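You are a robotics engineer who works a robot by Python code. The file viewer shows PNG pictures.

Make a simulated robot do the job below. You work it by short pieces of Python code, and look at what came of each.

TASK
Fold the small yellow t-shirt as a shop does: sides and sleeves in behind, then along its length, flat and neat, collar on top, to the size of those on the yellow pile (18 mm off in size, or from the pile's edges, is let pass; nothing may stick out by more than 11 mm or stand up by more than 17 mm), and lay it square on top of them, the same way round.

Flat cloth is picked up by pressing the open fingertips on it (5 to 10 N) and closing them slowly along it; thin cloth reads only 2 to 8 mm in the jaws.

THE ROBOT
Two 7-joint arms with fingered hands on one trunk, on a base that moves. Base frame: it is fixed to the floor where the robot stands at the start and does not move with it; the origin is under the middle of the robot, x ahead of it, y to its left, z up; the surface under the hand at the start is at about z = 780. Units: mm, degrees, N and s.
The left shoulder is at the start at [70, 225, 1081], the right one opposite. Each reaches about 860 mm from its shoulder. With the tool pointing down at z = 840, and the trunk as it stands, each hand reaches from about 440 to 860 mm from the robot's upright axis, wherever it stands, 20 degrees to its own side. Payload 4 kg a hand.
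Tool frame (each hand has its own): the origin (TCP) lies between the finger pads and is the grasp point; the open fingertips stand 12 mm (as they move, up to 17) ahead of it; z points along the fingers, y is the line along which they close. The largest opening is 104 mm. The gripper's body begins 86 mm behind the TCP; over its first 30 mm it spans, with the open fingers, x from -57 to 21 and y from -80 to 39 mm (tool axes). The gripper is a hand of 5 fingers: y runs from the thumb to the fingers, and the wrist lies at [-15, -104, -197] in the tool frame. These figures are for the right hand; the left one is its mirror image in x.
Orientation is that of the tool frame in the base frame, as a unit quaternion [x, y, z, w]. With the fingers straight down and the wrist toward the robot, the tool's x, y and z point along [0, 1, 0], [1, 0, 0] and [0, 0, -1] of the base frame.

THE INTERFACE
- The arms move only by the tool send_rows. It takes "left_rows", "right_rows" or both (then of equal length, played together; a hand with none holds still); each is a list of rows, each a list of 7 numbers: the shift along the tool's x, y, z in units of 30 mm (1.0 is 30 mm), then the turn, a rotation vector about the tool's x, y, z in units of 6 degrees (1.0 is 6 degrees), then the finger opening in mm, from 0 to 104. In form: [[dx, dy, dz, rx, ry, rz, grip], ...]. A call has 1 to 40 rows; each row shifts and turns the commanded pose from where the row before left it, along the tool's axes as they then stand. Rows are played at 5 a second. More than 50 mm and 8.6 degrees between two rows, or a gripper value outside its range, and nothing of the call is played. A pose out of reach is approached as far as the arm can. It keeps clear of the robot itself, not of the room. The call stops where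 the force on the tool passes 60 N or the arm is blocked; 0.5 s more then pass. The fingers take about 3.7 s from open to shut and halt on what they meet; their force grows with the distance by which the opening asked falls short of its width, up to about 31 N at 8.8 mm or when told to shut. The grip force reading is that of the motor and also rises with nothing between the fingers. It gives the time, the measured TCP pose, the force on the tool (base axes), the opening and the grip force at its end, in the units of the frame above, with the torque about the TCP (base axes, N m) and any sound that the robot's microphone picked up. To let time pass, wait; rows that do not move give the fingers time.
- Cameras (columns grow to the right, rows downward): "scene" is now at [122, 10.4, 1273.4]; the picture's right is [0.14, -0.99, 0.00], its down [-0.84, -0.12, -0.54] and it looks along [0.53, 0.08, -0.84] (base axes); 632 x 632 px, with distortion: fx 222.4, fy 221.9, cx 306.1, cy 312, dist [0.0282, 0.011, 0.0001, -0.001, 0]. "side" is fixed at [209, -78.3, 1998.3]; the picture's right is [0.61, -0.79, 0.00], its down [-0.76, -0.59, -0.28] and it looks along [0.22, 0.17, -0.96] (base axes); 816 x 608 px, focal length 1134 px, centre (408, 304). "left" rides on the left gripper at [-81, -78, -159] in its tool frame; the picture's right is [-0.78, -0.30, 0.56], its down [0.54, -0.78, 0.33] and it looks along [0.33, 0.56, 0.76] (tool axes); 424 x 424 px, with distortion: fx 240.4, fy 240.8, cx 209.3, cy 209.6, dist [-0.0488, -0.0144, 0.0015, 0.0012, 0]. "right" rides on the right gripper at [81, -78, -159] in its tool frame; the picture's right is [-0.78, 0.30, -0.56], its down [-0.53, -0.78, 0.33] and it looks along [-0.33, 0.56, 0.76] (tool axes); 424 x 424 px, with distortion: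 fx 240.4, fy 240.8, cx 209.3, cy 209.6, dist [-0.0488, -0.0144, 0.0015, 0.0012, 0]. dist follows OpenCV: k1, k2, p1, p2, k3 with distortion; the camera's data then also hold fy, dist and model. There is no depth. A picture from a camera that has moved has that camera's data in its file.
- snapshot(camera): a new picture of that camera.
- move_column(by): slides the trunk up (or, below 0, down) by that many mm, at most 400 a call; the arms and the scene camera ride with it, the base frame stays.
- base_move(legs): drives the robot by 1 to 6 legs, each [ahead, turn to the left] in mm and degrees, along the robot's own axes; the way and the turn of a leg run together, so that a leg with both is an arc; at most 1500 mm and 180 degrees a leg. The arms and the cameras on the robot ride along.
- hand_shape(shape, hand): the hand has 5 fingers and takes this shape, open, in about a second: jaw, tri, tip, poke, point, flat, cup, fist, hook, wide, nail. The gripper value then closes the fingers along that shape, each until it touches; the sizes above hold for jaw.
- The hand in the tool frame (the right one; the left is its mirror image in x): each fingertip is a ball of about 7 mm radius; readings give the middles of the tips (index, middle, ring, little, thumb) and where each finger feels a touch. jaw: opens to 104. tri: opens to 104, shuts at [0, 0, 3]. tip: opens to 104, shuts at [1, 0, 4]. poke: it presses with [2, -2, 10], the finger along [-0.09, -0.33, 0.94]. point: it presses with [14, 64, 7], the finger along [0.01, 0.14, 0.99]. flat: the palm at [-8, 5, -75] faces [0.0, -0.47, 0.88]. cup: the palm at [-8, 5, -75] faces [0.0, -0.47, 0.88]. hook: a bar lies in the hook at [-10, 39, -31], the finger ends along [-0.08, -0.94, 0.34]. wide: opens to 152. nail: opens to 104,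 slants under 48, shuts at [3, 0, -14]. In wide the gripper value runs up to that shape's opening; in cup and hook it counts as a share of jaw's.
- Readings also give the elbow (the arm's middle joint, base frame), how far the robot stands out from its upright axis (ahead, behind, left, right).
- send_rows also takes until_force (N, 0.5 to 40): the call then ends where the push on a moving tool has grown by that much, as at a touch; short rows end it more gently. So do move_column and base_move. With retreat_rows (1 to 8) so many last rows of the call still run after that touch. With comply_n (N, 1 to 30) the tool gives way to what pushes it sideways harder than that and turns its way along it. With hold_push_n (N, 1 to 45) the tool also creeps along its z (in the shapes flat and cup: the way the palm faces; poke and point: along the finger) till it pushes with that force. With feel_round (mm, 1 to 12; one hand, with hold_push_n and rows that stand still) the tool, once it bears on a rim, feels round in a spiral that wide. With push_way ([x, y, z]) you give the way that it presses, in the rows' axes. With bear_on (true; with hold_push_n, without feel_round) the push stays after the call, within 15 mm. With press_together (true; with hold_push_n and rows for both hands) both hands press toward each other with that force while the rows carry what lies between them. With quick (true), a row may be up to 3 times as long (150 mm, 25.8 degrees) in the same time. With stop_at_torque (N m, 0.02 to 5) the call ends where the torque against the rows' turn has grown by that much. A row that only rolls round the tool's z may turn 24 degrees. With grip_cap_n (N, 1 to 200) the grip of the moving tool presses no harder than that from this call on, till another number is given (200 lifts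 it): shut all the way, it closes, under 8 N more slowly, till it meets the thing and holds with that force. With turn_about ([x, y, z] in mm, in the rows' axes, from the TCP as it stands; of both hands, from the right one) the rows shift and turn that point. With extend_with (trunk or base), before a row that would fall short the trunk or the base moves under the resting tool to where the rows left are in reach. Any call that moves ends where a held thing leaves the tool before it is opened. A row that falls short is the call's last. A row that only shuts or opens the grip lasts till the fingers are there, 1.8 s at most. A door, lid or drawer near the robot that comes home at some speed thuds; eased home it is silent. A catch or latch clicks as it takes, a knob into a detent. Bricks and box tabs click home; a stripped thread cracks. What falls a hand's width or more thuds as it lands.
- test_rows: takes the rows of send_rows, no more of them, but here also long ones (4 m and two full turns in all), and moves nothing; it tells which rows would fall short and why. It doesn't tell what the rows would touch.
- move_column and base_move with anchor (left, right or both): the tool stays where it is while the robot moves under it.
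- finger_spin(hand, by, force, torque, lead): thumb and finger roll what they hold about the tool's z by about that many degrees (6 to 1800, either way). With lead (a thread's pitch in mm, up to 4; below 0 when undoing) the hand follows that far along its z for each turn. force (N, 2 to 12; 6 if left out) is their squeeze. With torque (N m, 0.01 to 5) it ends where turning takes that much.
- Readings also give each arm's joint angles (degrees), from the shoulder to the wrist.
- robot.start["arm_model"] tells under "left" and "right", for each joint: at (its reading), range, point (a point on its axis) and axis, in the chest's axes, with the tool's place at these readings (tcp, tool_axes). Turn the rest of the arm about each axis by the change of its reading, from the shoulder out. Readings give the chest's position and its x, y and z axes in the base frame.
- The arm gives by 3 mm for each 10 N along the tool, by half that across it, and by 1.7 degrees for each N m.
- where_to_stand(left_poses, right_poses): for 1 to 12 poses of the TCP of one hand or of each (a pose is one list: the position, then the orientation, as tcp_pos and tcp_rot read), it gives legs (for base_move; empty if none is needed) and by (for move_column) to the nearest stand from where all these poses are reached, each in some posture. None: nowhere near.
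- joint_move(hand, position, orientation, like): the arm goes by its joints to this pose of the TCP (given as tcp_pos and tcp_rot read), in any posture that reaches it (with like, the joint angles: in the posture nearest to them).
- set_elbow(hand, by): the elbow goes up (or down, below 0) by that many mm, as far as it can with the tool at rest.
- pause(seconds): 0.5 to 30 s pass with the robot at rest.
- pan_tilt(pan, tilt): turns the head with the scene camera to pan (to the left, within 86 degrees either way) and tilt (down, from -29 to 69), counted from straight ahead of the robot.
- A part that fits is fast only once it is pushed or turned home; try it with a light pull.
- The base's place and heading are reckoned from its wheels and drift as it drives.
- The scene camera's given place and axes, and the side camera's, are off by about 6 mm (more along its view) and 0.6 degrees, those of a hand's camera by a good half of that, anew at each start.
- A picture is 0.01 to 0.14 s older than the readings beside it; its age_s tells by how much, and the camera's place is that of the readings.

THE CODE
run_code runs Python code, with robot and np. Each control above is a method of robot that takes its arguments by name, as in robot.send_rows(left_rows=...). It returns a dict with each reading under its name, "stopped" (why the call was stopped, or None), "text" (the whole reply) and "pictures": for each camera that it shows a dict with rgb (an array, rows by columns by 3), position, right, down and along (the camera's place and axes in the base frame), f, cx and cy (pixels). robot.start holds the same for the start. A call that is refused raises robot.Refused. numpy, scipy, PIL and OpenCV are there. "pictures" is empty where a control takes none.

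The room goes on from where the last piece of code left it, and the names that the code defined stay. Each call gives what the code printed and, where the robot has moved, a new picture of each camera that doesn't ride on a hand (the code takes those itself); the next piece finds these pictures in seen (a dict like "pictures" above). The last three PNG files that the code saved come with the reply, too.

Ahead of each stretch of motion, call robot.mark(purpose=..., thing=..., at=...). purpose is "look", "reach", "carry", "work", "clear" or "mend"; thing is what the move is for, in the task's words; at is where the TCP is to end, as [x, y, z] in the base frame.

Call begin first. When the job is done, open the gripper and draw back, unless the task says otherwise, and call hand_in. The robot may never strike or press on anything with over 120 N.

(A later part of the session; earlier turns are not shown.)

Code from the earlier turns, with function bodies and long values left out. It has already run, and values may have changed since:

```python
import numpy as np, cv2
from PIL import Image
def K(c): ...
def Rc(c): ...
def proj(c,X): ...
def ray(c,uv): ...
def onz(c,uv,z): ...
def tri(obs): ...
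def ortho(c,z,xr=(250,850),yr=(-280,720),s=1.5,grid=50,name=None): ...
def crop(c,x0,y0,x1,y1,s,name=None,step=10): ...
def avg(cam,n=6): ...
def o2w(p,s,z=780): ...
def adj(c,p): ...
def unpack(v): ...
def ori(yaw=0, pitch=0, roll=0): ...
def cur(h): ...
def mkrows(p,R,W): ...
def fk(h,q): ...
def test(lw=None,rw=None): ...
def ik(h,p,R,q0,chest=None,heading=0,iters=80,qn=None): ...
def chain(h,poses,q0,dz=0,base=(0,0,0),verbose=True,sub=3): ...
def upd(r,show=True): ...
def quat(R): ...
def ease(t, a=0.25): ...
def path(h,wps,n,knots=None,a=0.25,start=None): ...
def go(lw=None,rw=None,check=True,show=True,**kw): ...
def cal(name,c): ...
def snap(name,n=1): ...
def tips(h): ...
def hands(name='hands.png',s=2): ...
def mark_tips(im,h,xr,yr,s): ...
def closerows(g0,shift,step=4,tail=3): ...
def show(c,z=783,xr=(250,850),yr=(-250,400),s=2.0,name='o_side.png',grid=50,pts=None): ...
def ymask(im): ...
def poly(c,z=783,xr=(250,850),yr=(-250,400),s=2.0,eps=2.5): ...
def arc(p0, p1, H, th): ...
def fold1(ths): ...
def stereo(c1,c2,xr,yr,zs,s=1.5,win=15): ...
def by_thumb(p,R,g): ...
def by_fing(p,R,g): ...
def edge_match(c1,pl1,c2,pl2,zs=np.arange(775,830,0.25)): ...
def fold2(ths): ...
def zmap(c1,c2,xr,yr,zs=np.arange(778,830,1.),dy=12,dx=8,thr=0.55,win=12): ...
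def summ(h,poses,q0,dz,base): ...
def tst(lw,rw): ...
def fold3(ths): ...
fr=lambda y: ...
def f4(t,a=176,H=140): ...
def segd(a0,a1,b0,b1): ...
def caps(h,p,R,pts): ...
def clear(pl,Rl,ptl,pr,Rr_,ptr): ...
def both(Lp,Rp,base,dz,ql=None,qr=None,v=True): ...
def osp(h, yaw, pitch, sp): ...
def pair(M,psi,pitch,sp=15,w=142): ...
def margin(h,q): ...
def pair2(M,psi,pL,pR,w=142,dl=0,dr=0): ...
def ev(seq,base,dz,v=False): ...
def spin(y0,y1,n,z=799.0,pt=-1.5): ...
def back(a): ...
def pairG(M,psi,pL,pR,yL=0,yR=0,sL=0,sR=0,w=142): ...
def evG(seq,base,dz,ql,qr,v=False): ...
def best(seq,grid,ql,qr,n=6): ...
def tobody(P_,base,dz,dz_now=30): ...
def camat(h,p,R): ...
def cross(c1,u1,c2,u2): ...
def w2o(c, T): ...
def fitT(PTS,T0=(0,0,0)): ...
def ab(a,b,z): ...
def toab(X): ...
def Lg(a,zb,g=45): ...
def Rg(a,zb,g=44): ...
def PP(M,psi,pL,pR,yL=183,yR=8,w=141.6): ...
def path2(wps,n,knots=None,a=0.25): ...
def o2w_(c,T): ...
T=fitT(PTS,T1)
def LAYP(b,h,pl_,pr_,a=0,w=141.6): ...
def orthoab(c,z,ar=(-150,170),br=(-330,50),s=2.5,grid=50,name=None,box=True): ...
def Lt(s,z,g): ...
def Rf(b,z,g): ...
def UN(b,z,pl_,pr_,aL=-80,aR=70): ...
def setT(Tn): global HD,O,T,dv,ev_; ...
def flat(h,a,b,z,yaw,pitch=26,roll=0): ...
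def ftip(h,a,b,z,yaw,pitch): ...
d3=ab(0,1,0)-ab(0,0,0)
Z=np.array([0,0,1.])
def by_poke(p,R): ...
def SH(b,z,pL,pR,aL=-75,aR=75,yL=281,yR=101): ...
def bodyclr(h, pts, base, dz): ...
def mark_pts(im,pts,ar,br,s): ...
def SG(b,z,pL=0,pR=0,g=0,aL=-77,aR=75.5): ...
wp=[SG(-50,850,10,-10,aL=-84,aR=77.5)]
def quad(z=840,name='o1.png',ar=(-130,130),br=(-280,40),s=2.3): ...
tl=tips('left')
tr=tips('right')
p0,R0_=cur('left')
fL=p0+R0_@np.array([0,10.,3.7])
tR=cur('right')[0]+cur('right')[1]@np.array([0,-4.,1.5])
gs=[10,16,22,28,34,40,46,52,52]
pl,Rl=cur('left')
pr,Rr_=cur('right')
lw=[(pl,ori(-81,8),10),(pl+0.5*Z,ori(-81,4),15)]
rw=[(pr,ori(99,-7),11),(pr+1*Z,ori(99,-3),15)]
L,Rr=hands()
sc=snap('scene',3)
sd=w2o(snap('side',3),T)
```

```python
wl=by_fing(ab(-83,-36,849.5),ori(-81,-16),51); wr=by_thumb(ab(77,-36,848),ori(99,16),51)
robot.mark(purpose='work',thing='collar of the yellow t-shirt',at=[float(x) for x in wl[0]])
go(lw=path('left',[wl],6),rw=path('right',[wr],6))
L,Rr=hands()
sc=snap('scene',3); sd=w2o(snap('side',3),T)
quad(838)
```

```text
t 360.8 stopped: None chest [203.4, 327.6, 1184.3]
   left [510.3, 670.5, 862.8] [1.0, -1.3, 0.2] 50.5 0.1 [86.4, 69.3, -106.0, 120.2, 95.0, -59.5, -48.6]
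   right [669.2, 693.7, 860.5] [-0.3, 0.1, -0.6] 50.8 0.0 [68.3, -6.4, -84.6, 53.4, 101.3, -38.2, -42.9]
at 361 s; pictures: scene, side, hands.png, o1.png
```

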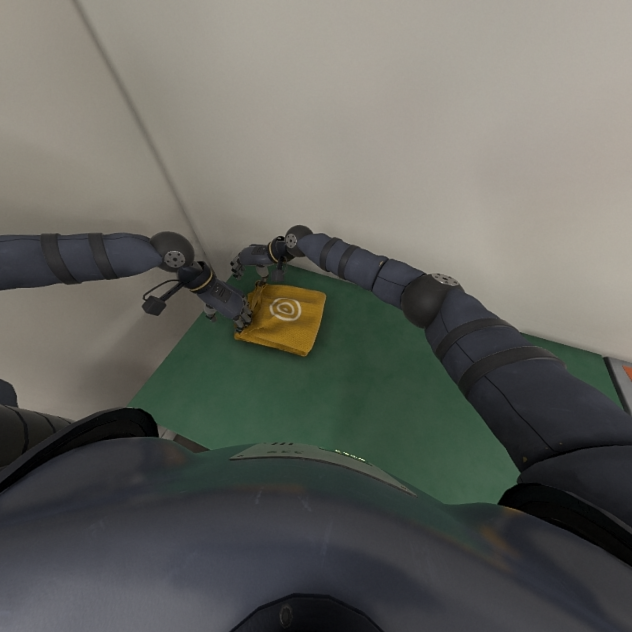

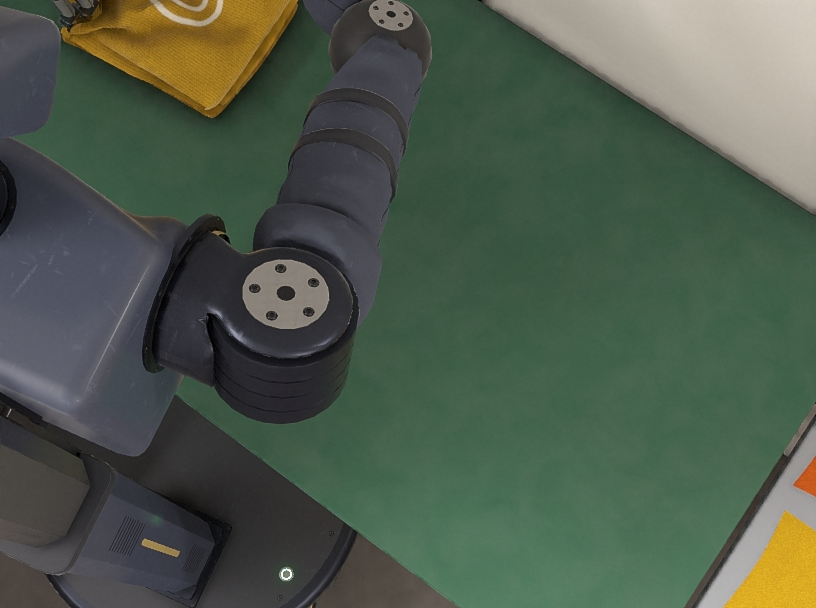

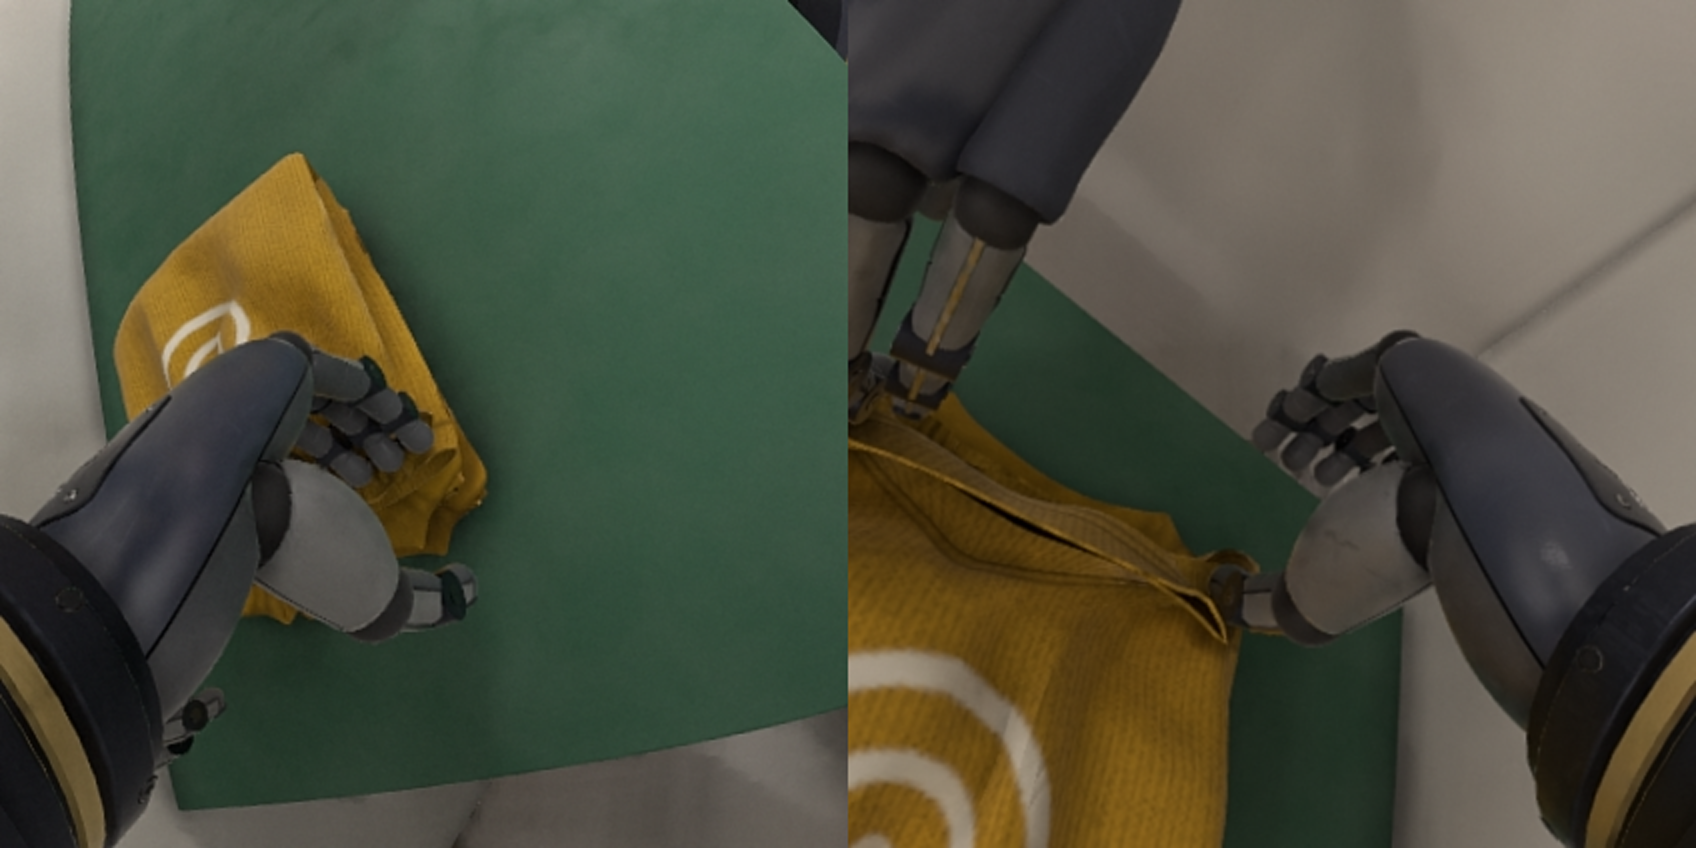

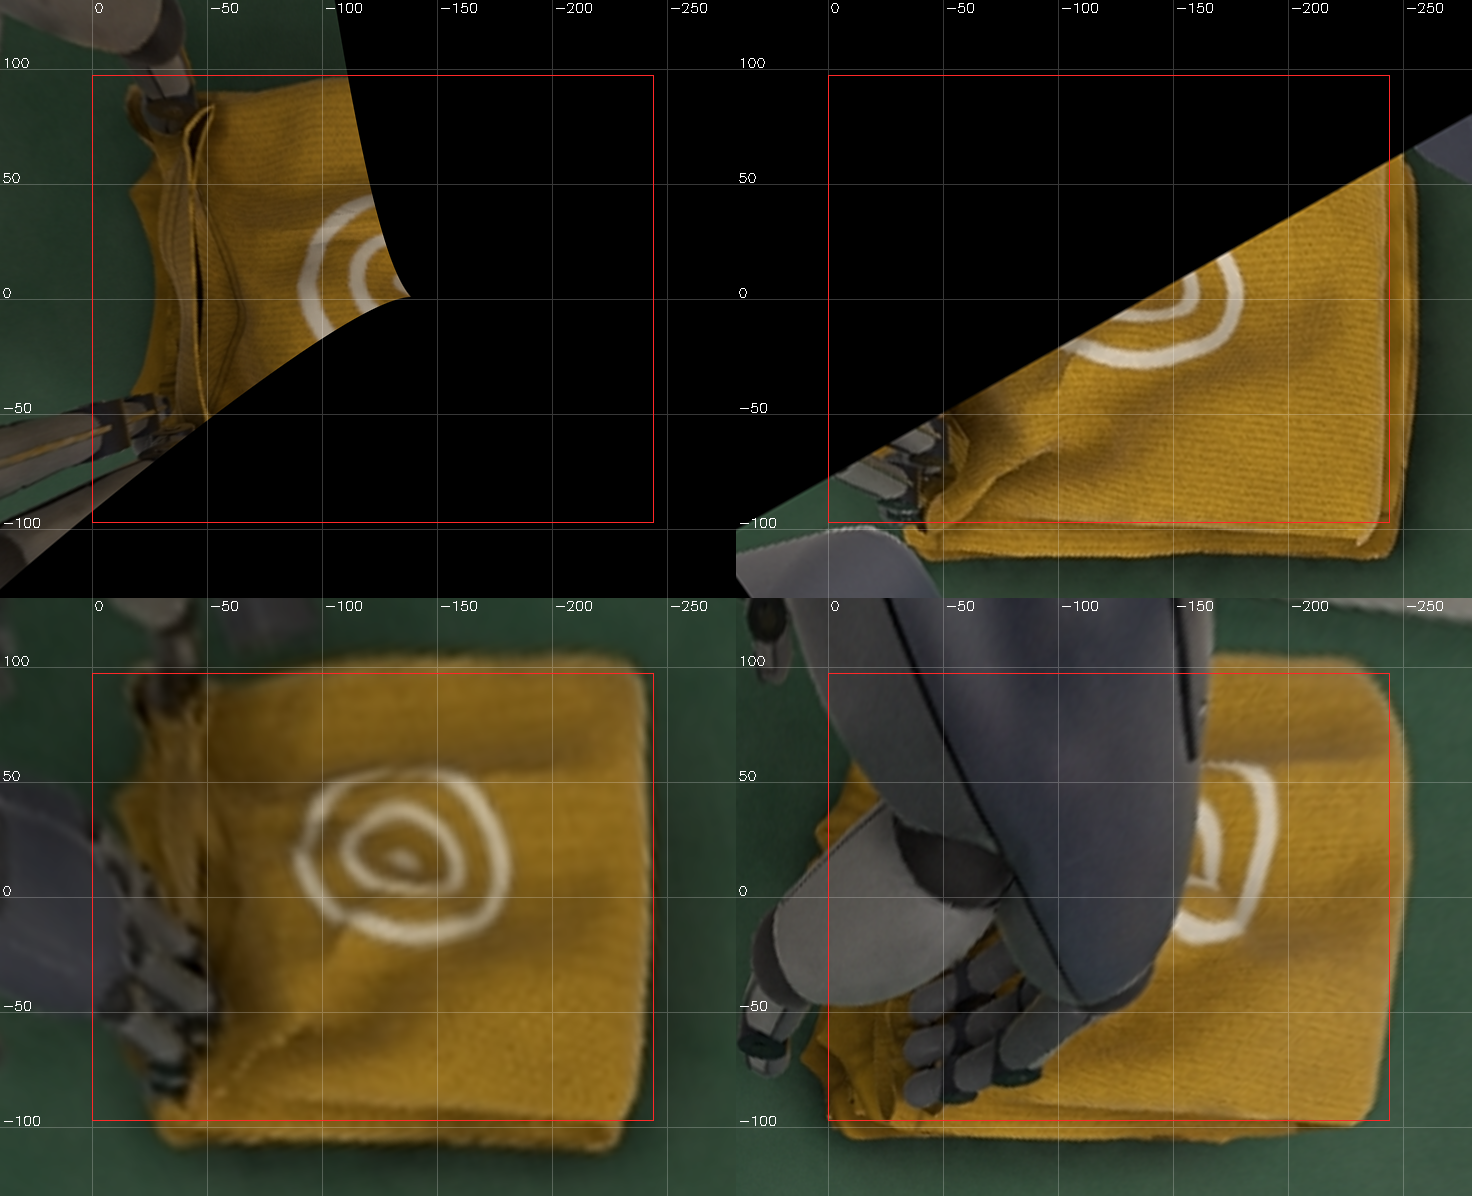

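```python
wl=by_fing(ab(-83,-4,849),ori(-81,-16),51); wr=by_thumb(ab(77,-4,847),ori(99,16),51)
robot.mark(purpose='work',thing='collar of the yellow t-shirt',at=[float(x) for x in wl[0]])
go(lw=path('left',[wl],6),rw=path('right',[wr],6))
L,Rr=hands()
sc=snap('scene',3); sd=w2o(snap('side',3),T)
quad(838)
```

```text
t 362.4 stopped: None chest [203.5, 327.7, 1184.3]
   left [506.4, 701.7, 861.5] [1.4, -0.7, 0.4] 50.5 0.0 [85.9, 72.9, -105.2, 117.7, 97.4, -60.9, -55.3]
   right [665.1, 725.8, 859.1] [-0.9, -0.4, -0.9] 50.8 0.0 [67.5, -13.6, -82.2, 43.4, 102.2, -39.1, -47.8]
at 363 s; pictures: scene, side, hands.png, o1.png
```

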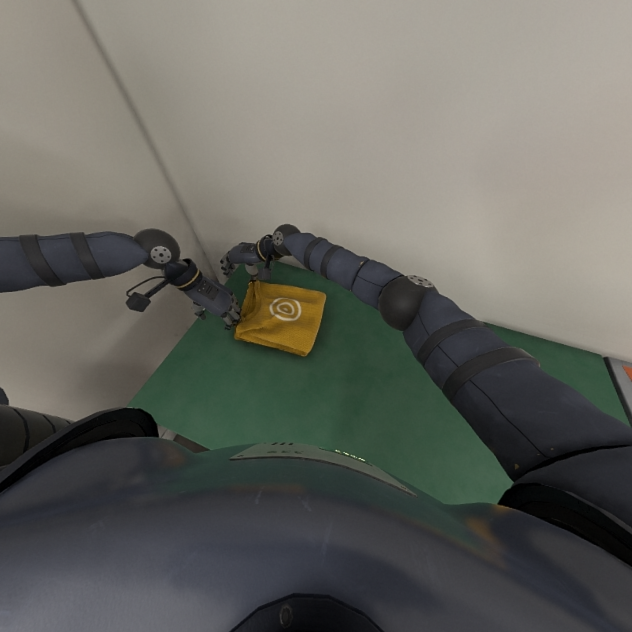

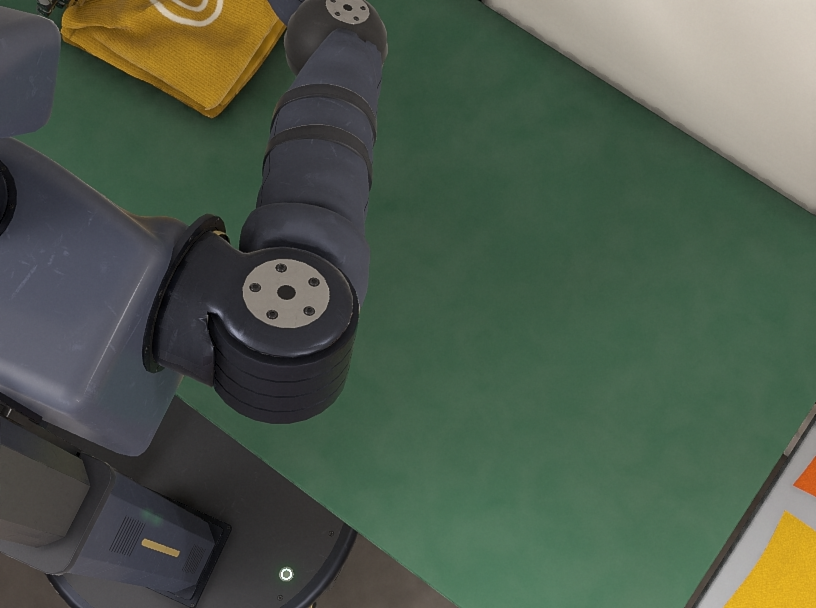

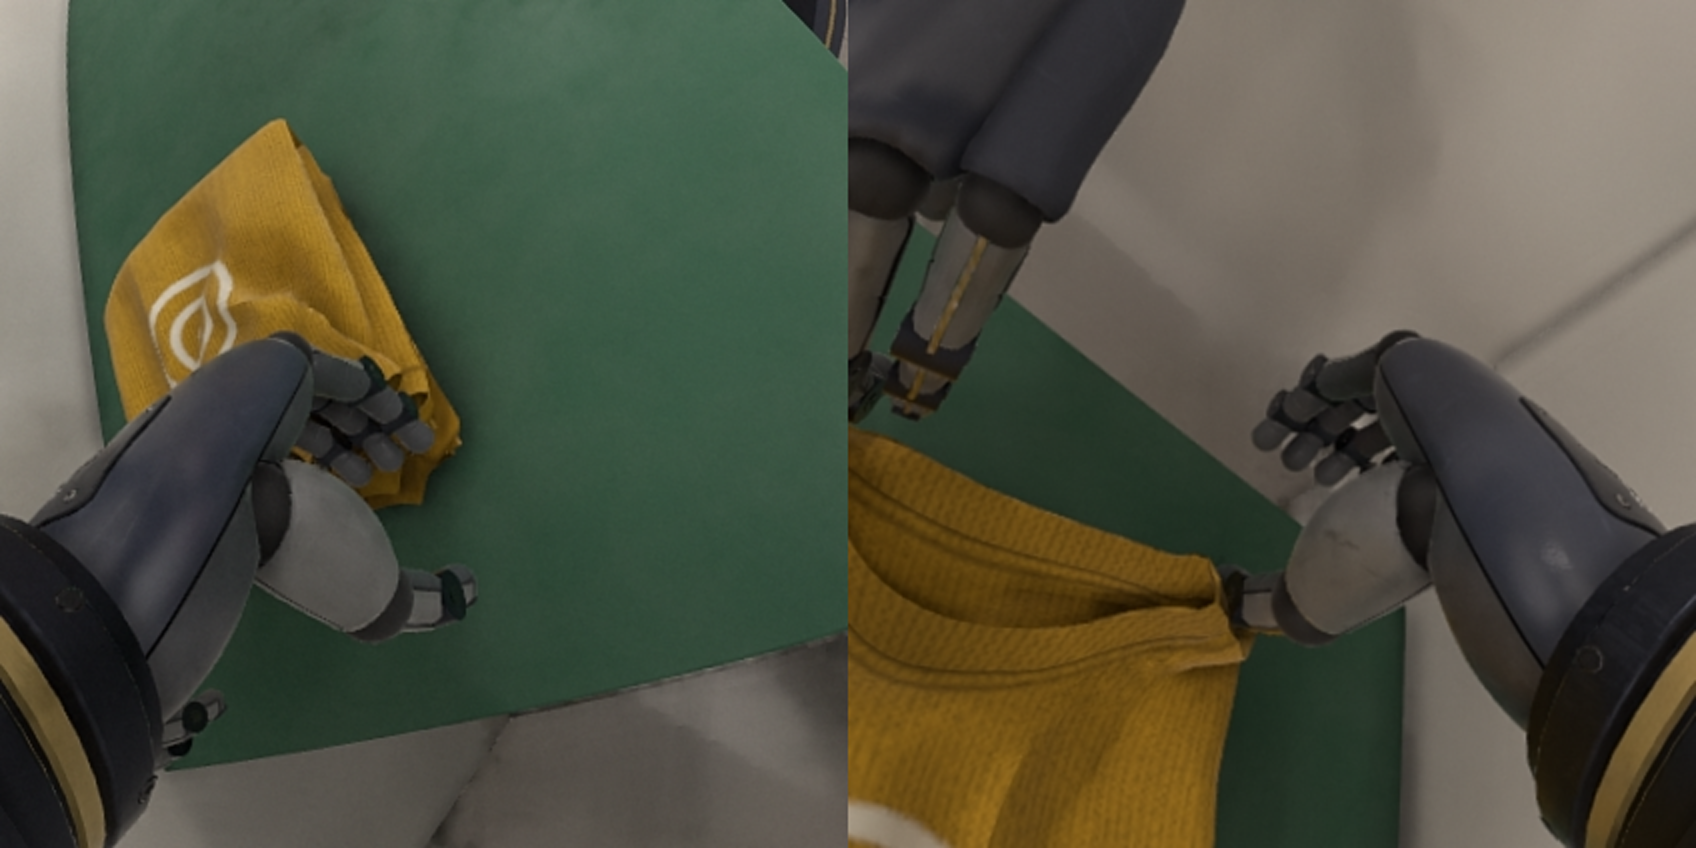

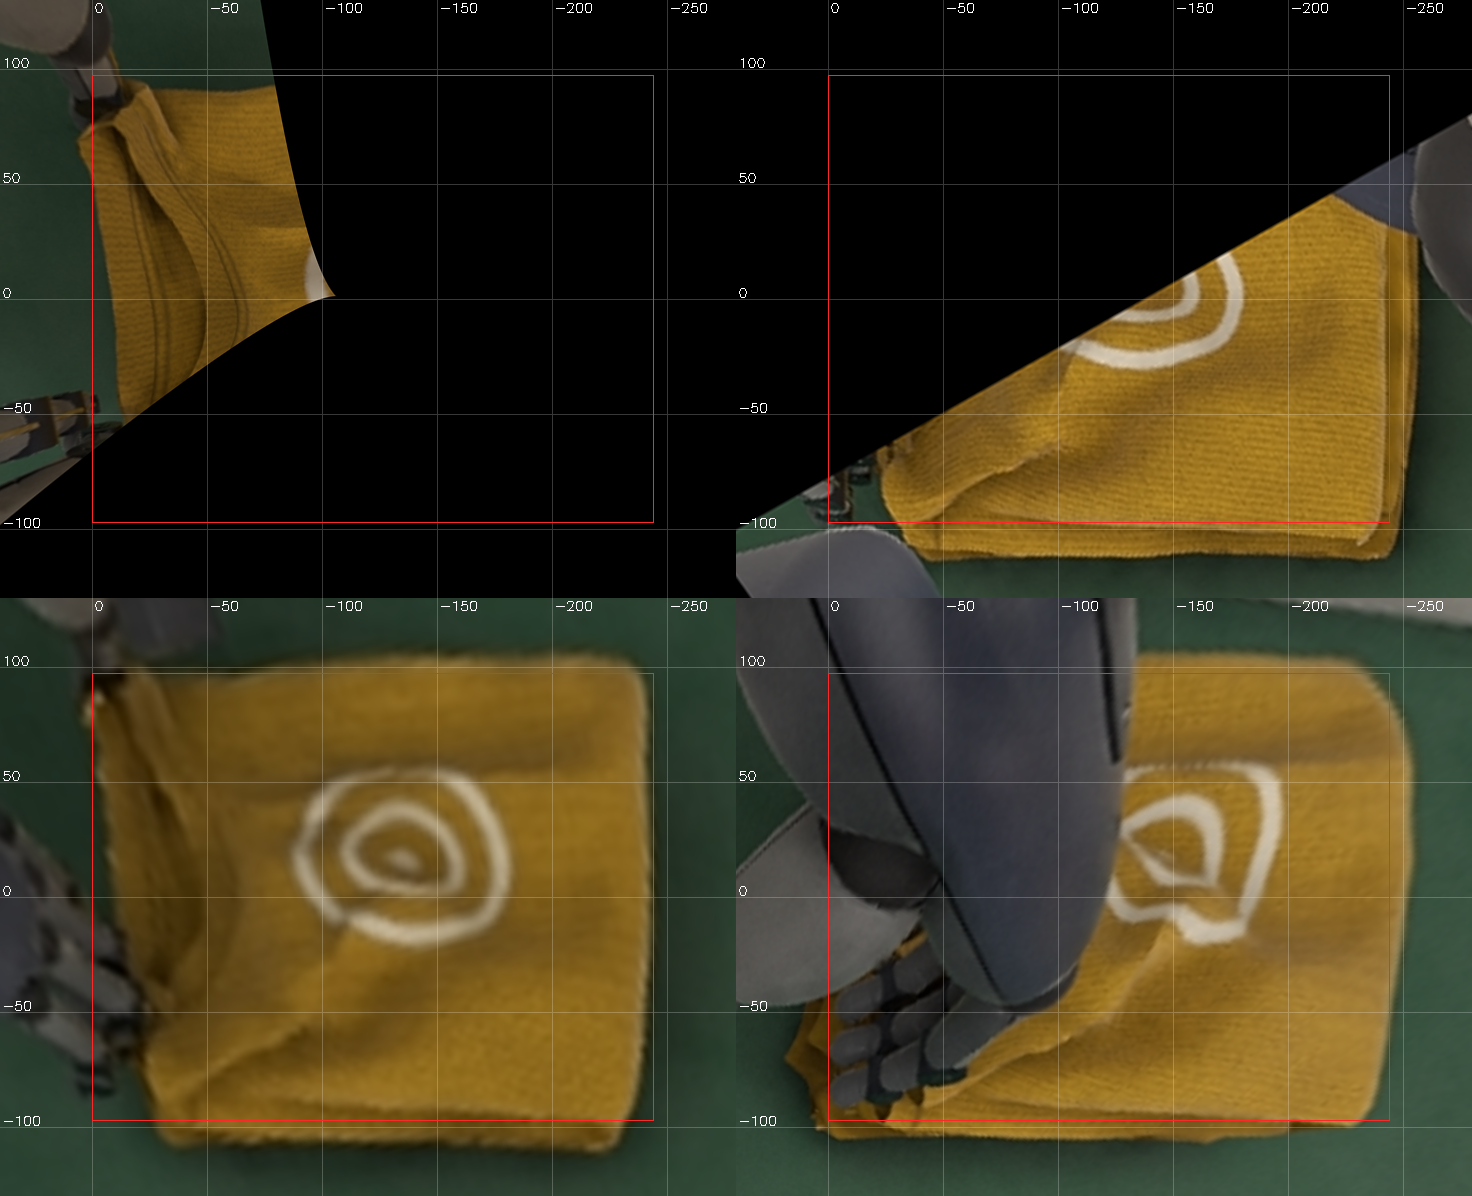

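```python
wr1=by_thumb(ab(88,10,847),ori(99,19),51); wr2=by_thumb(ab(104,12,875),ori(99,22),51)
wr3=(ab(95,-40,935),ori(99,18),51)
wl1=by_fing(ab(-86,8,853),ori(-81,-16),51); wl2=by_fing(ab(-96,16,880),ori(-81,-14),51)
wl3=(ab(-125,40,930),ori(-72,-4),51)
lw,rw=path2([(wl1,wr1),(wl2,wr2),(wl3,wr3)],14,knots=[0,0.25,0.5,1])
tst(lw,rw)
robot.mark(purpose='clear',thing='yellow t-shirt',at=[float(x) for x in wr3[0]])
go(lw=lw,rw=rw)
L,Rr=hands()
sc=snap('scene',4); sd=w2o(snap('side',4),T)
quad(840)
```

```text
every row is in reach
t 365.6 stopped: None chest [203.2, 327.5, 1184.4]
   left [462.3, 708.8, 929.5] [-0.6, 1.0, 1.5] 50.5 0.0 [89.0, 90.5, -99.3, 124.3, 113.1, -62.7, -61.1]
   right [691.4, 662.5, 935.9] [0.1, 0.8, -1.7] 50.8 0.2 [77.6, 2.0, -87.4, 63.9, 109.3, -38.2, -39.2]
at 366 s; pictures: scene, side, hands.png, o1.png
```

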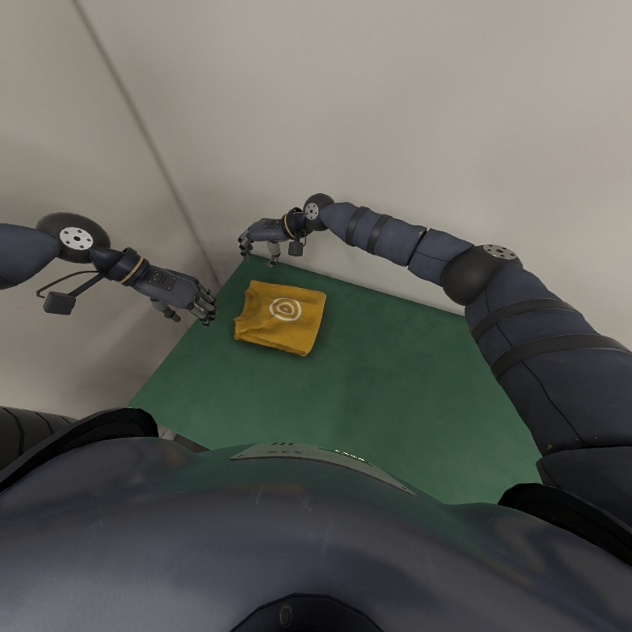

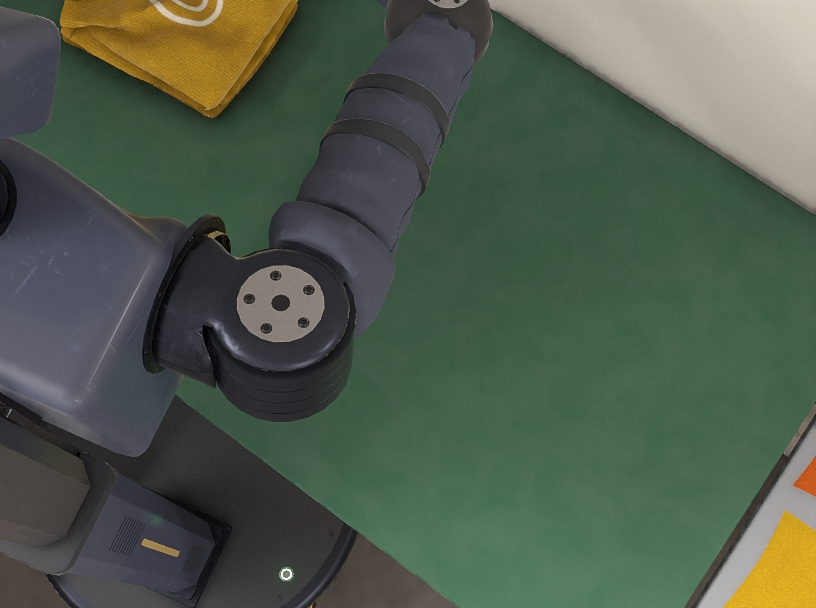

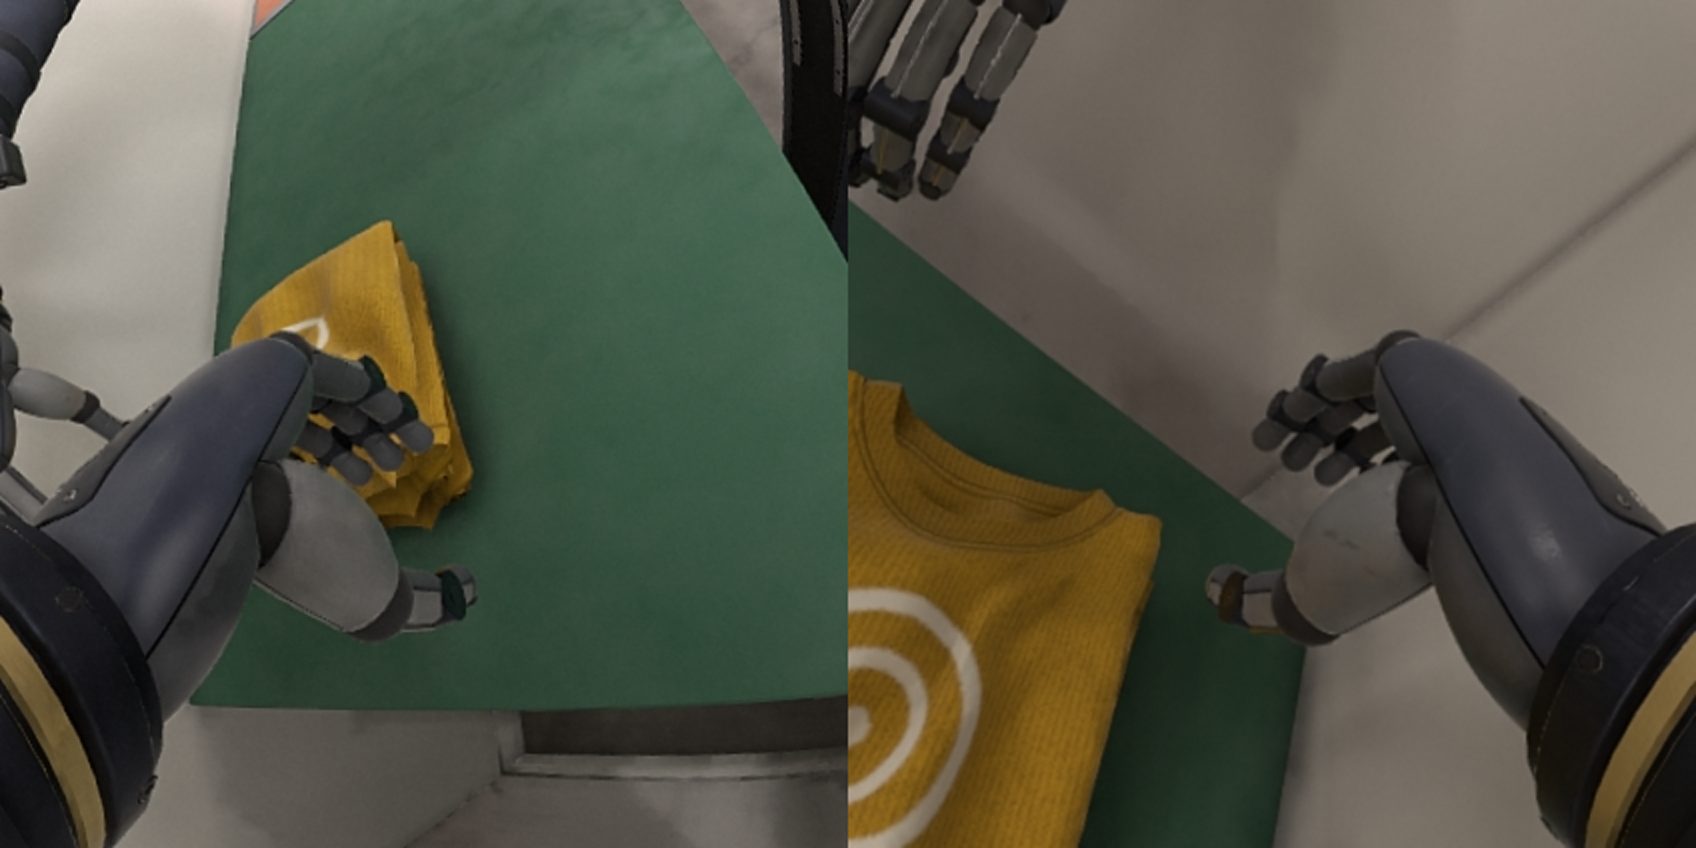

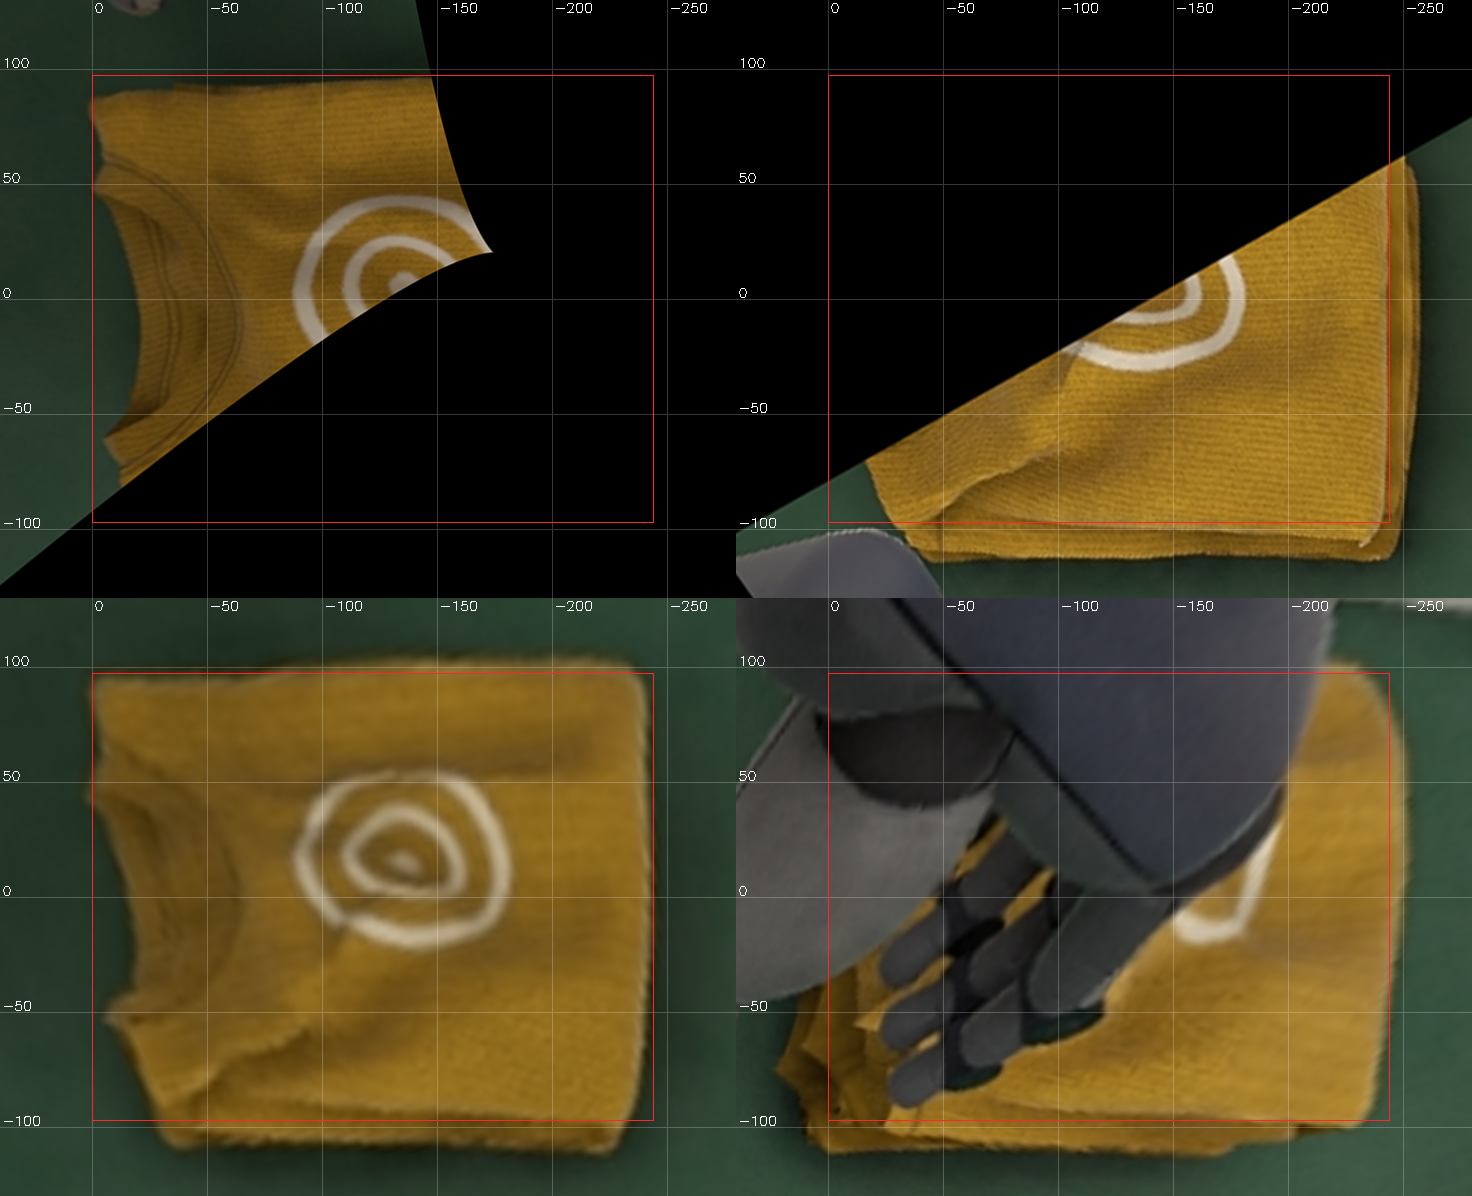

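```python
V1=dict(L=L,R=Rr,sd=sd,sc=sc)
crop(sd,40,0,320,140,5,'s.png',10)
crop(L,100,95,260,280,6,'l.png',10)
crop(Rr,0,170,180,424,4.5,'r.png',10)
for k,c in V1.items(): print(k,np.round(toab(np.array(c['position']))))
```

```text
L [[-216.   93. 1094.]]
R [[  12. -165. 1063.]]
sd [[-486. -706. 2000.]]
sc [[-316. -275. 1374.]]
at 366 s; pictures: s.png, l.png, r.png
```

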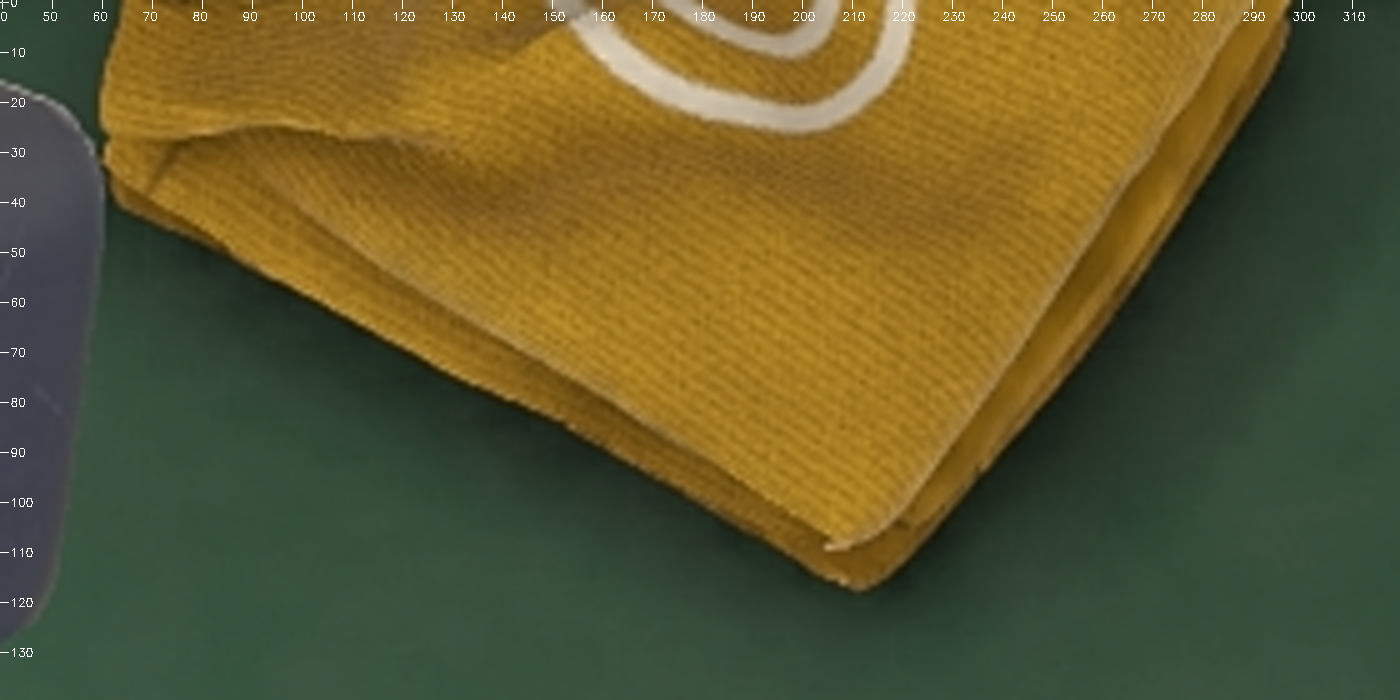

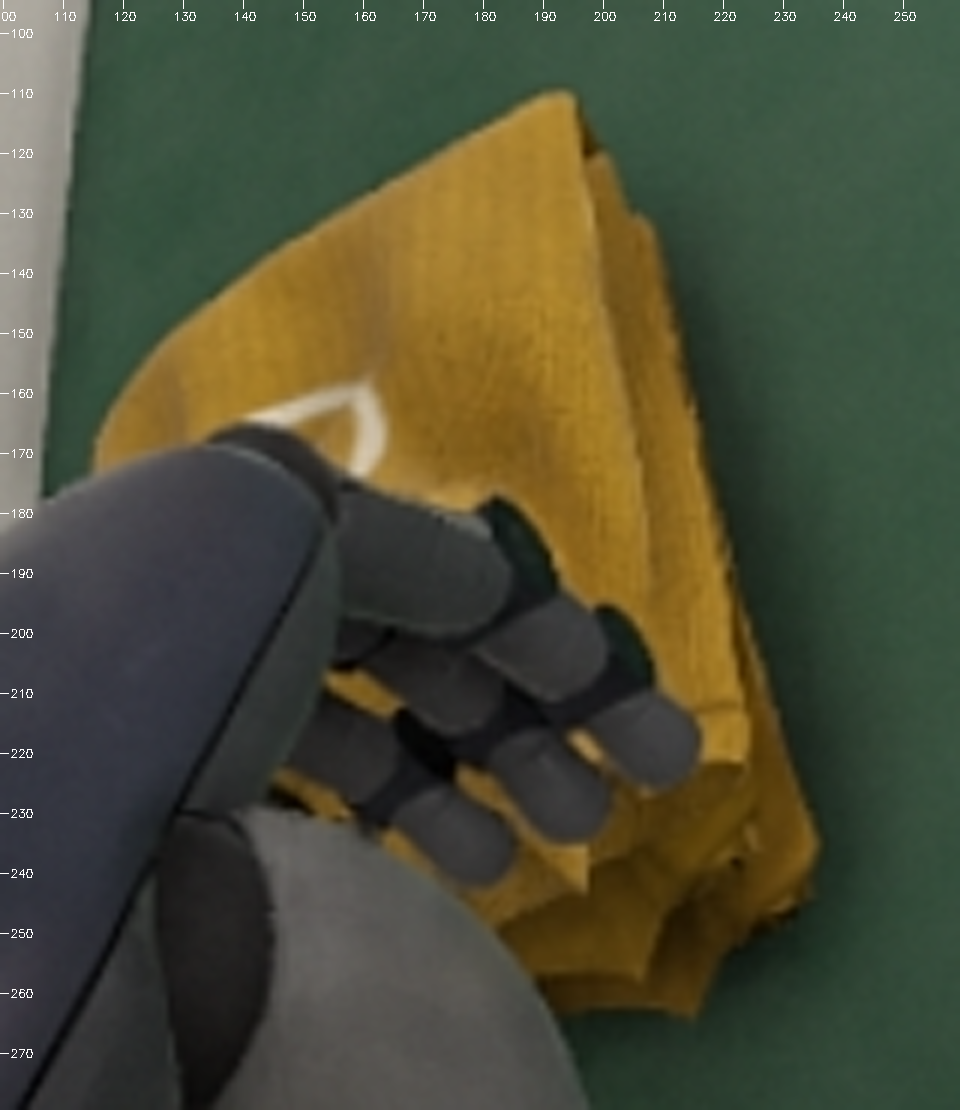

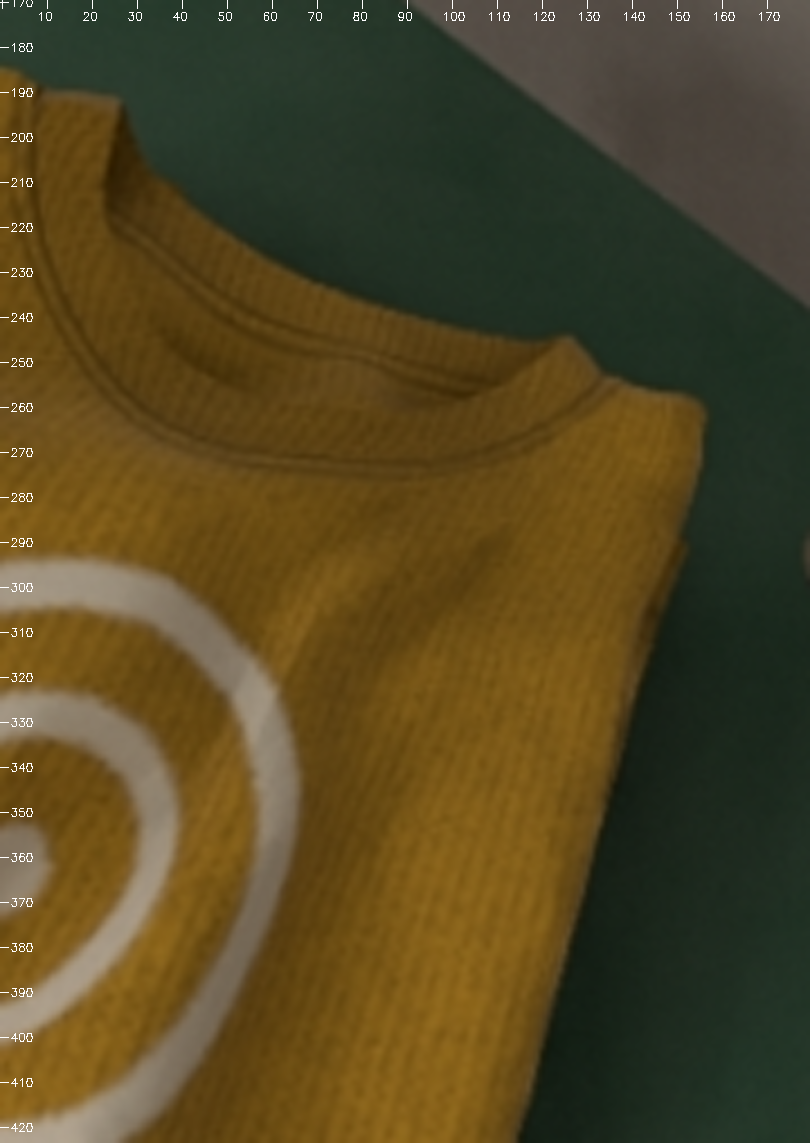

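```python
def camof(h,p,R):
    m=1 if h=='right' else -1
    c=dict(Rr if h=='right' else L); p0,R0_=cur(h); D=R@R0_.T
    c['position']=p+D@(np.array(c['position'])-p0)
    for k in('right','down','along'): c[k]=D@np.array(c[k])
    return c
cor=np.array([ab(a,b,840) for a,b in[(-100,5),(100,5),(100,-250),(-100,-250)]])
for pose in[(ab(100,-290,950),ori(99,10)),(ab(90,-300,950),ori(90,5)),(ab(70,-300,940),ori(80,0)),(ab(60,-290,950),ori(70,0))]:
    c=camof('right',*pose); print(np.round(toab(c['position'])),np.round(proj(c,cor)).tolist())
```

```text
[[  18. -397. 1093.]] [[115.0, 75.0], [205.0, 146.0], [162.0, 256.0], [-3.0, 160.0]]
[[  -6. -380. 1102.]] [[96.0, 51.0], [200.0, 120.0], [170.0, 243.0], [-7.0, 167.0]]
[[ -34. -349. 1099.]] [[75.0, 29.0], [197.0, 94.0], [186.0, 233.0], [-5.0, 187.0]]
[[ -51. -320. 1109.]] [[34.0, 39.0], [172.0, 89.0], [184.0, 238.0], [-12.0, 231.0]]
at 366 s; pictures: none, as the robot has not moved
```

```python
pose=(ab(75,-315,945),ori(99,8),51)
c=camof('right',*pose[:2]); print(np.round(proj(c,cor)).tolist())
robot.mark(purpose='clear',thing='yellow t-shirt',at=[float(x) for x in pose[0]])
go(rw=path('right',[pose],12))
R2=snap('right',5); sd=w2o(snap('side',5),T); sc=snap('scene',5)
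crop(R2,0,30,240,290,4.5,'r.png',10)
a=orthoab(R2,842,ar=(-130,130),br=(-280,40),s=2.6); b=orthoab(sc,842,ar=(-130,130),br=(-280,40),s=2.6)
Image.fromarray(np.hstack([a,b])).save('o1.png')
```

```text
[[138.0, 72.0], [223.0, 142.0], [187.0, 245.0], [39.0, 154.0]]
t 368.5 stopped: None chest [203.4, 327.6, 1181.9]
   left [462.3, 709.5, 929.5] [-1.9, 1.8, 0.4] 50.5 0.1 [89.3, 90.6, -99.0, 124.2, 113.3, -63.2, -61.0]
   right [711.9, 387.5, 944.1] [0.6, 0.7, -0.3] 50.8 0.1 [83.2, 44.0, -90.8, 99.4, 111.9, -47.6, -41.2]
at 368 s; pictures: scene, side, r.png, o1.png
```

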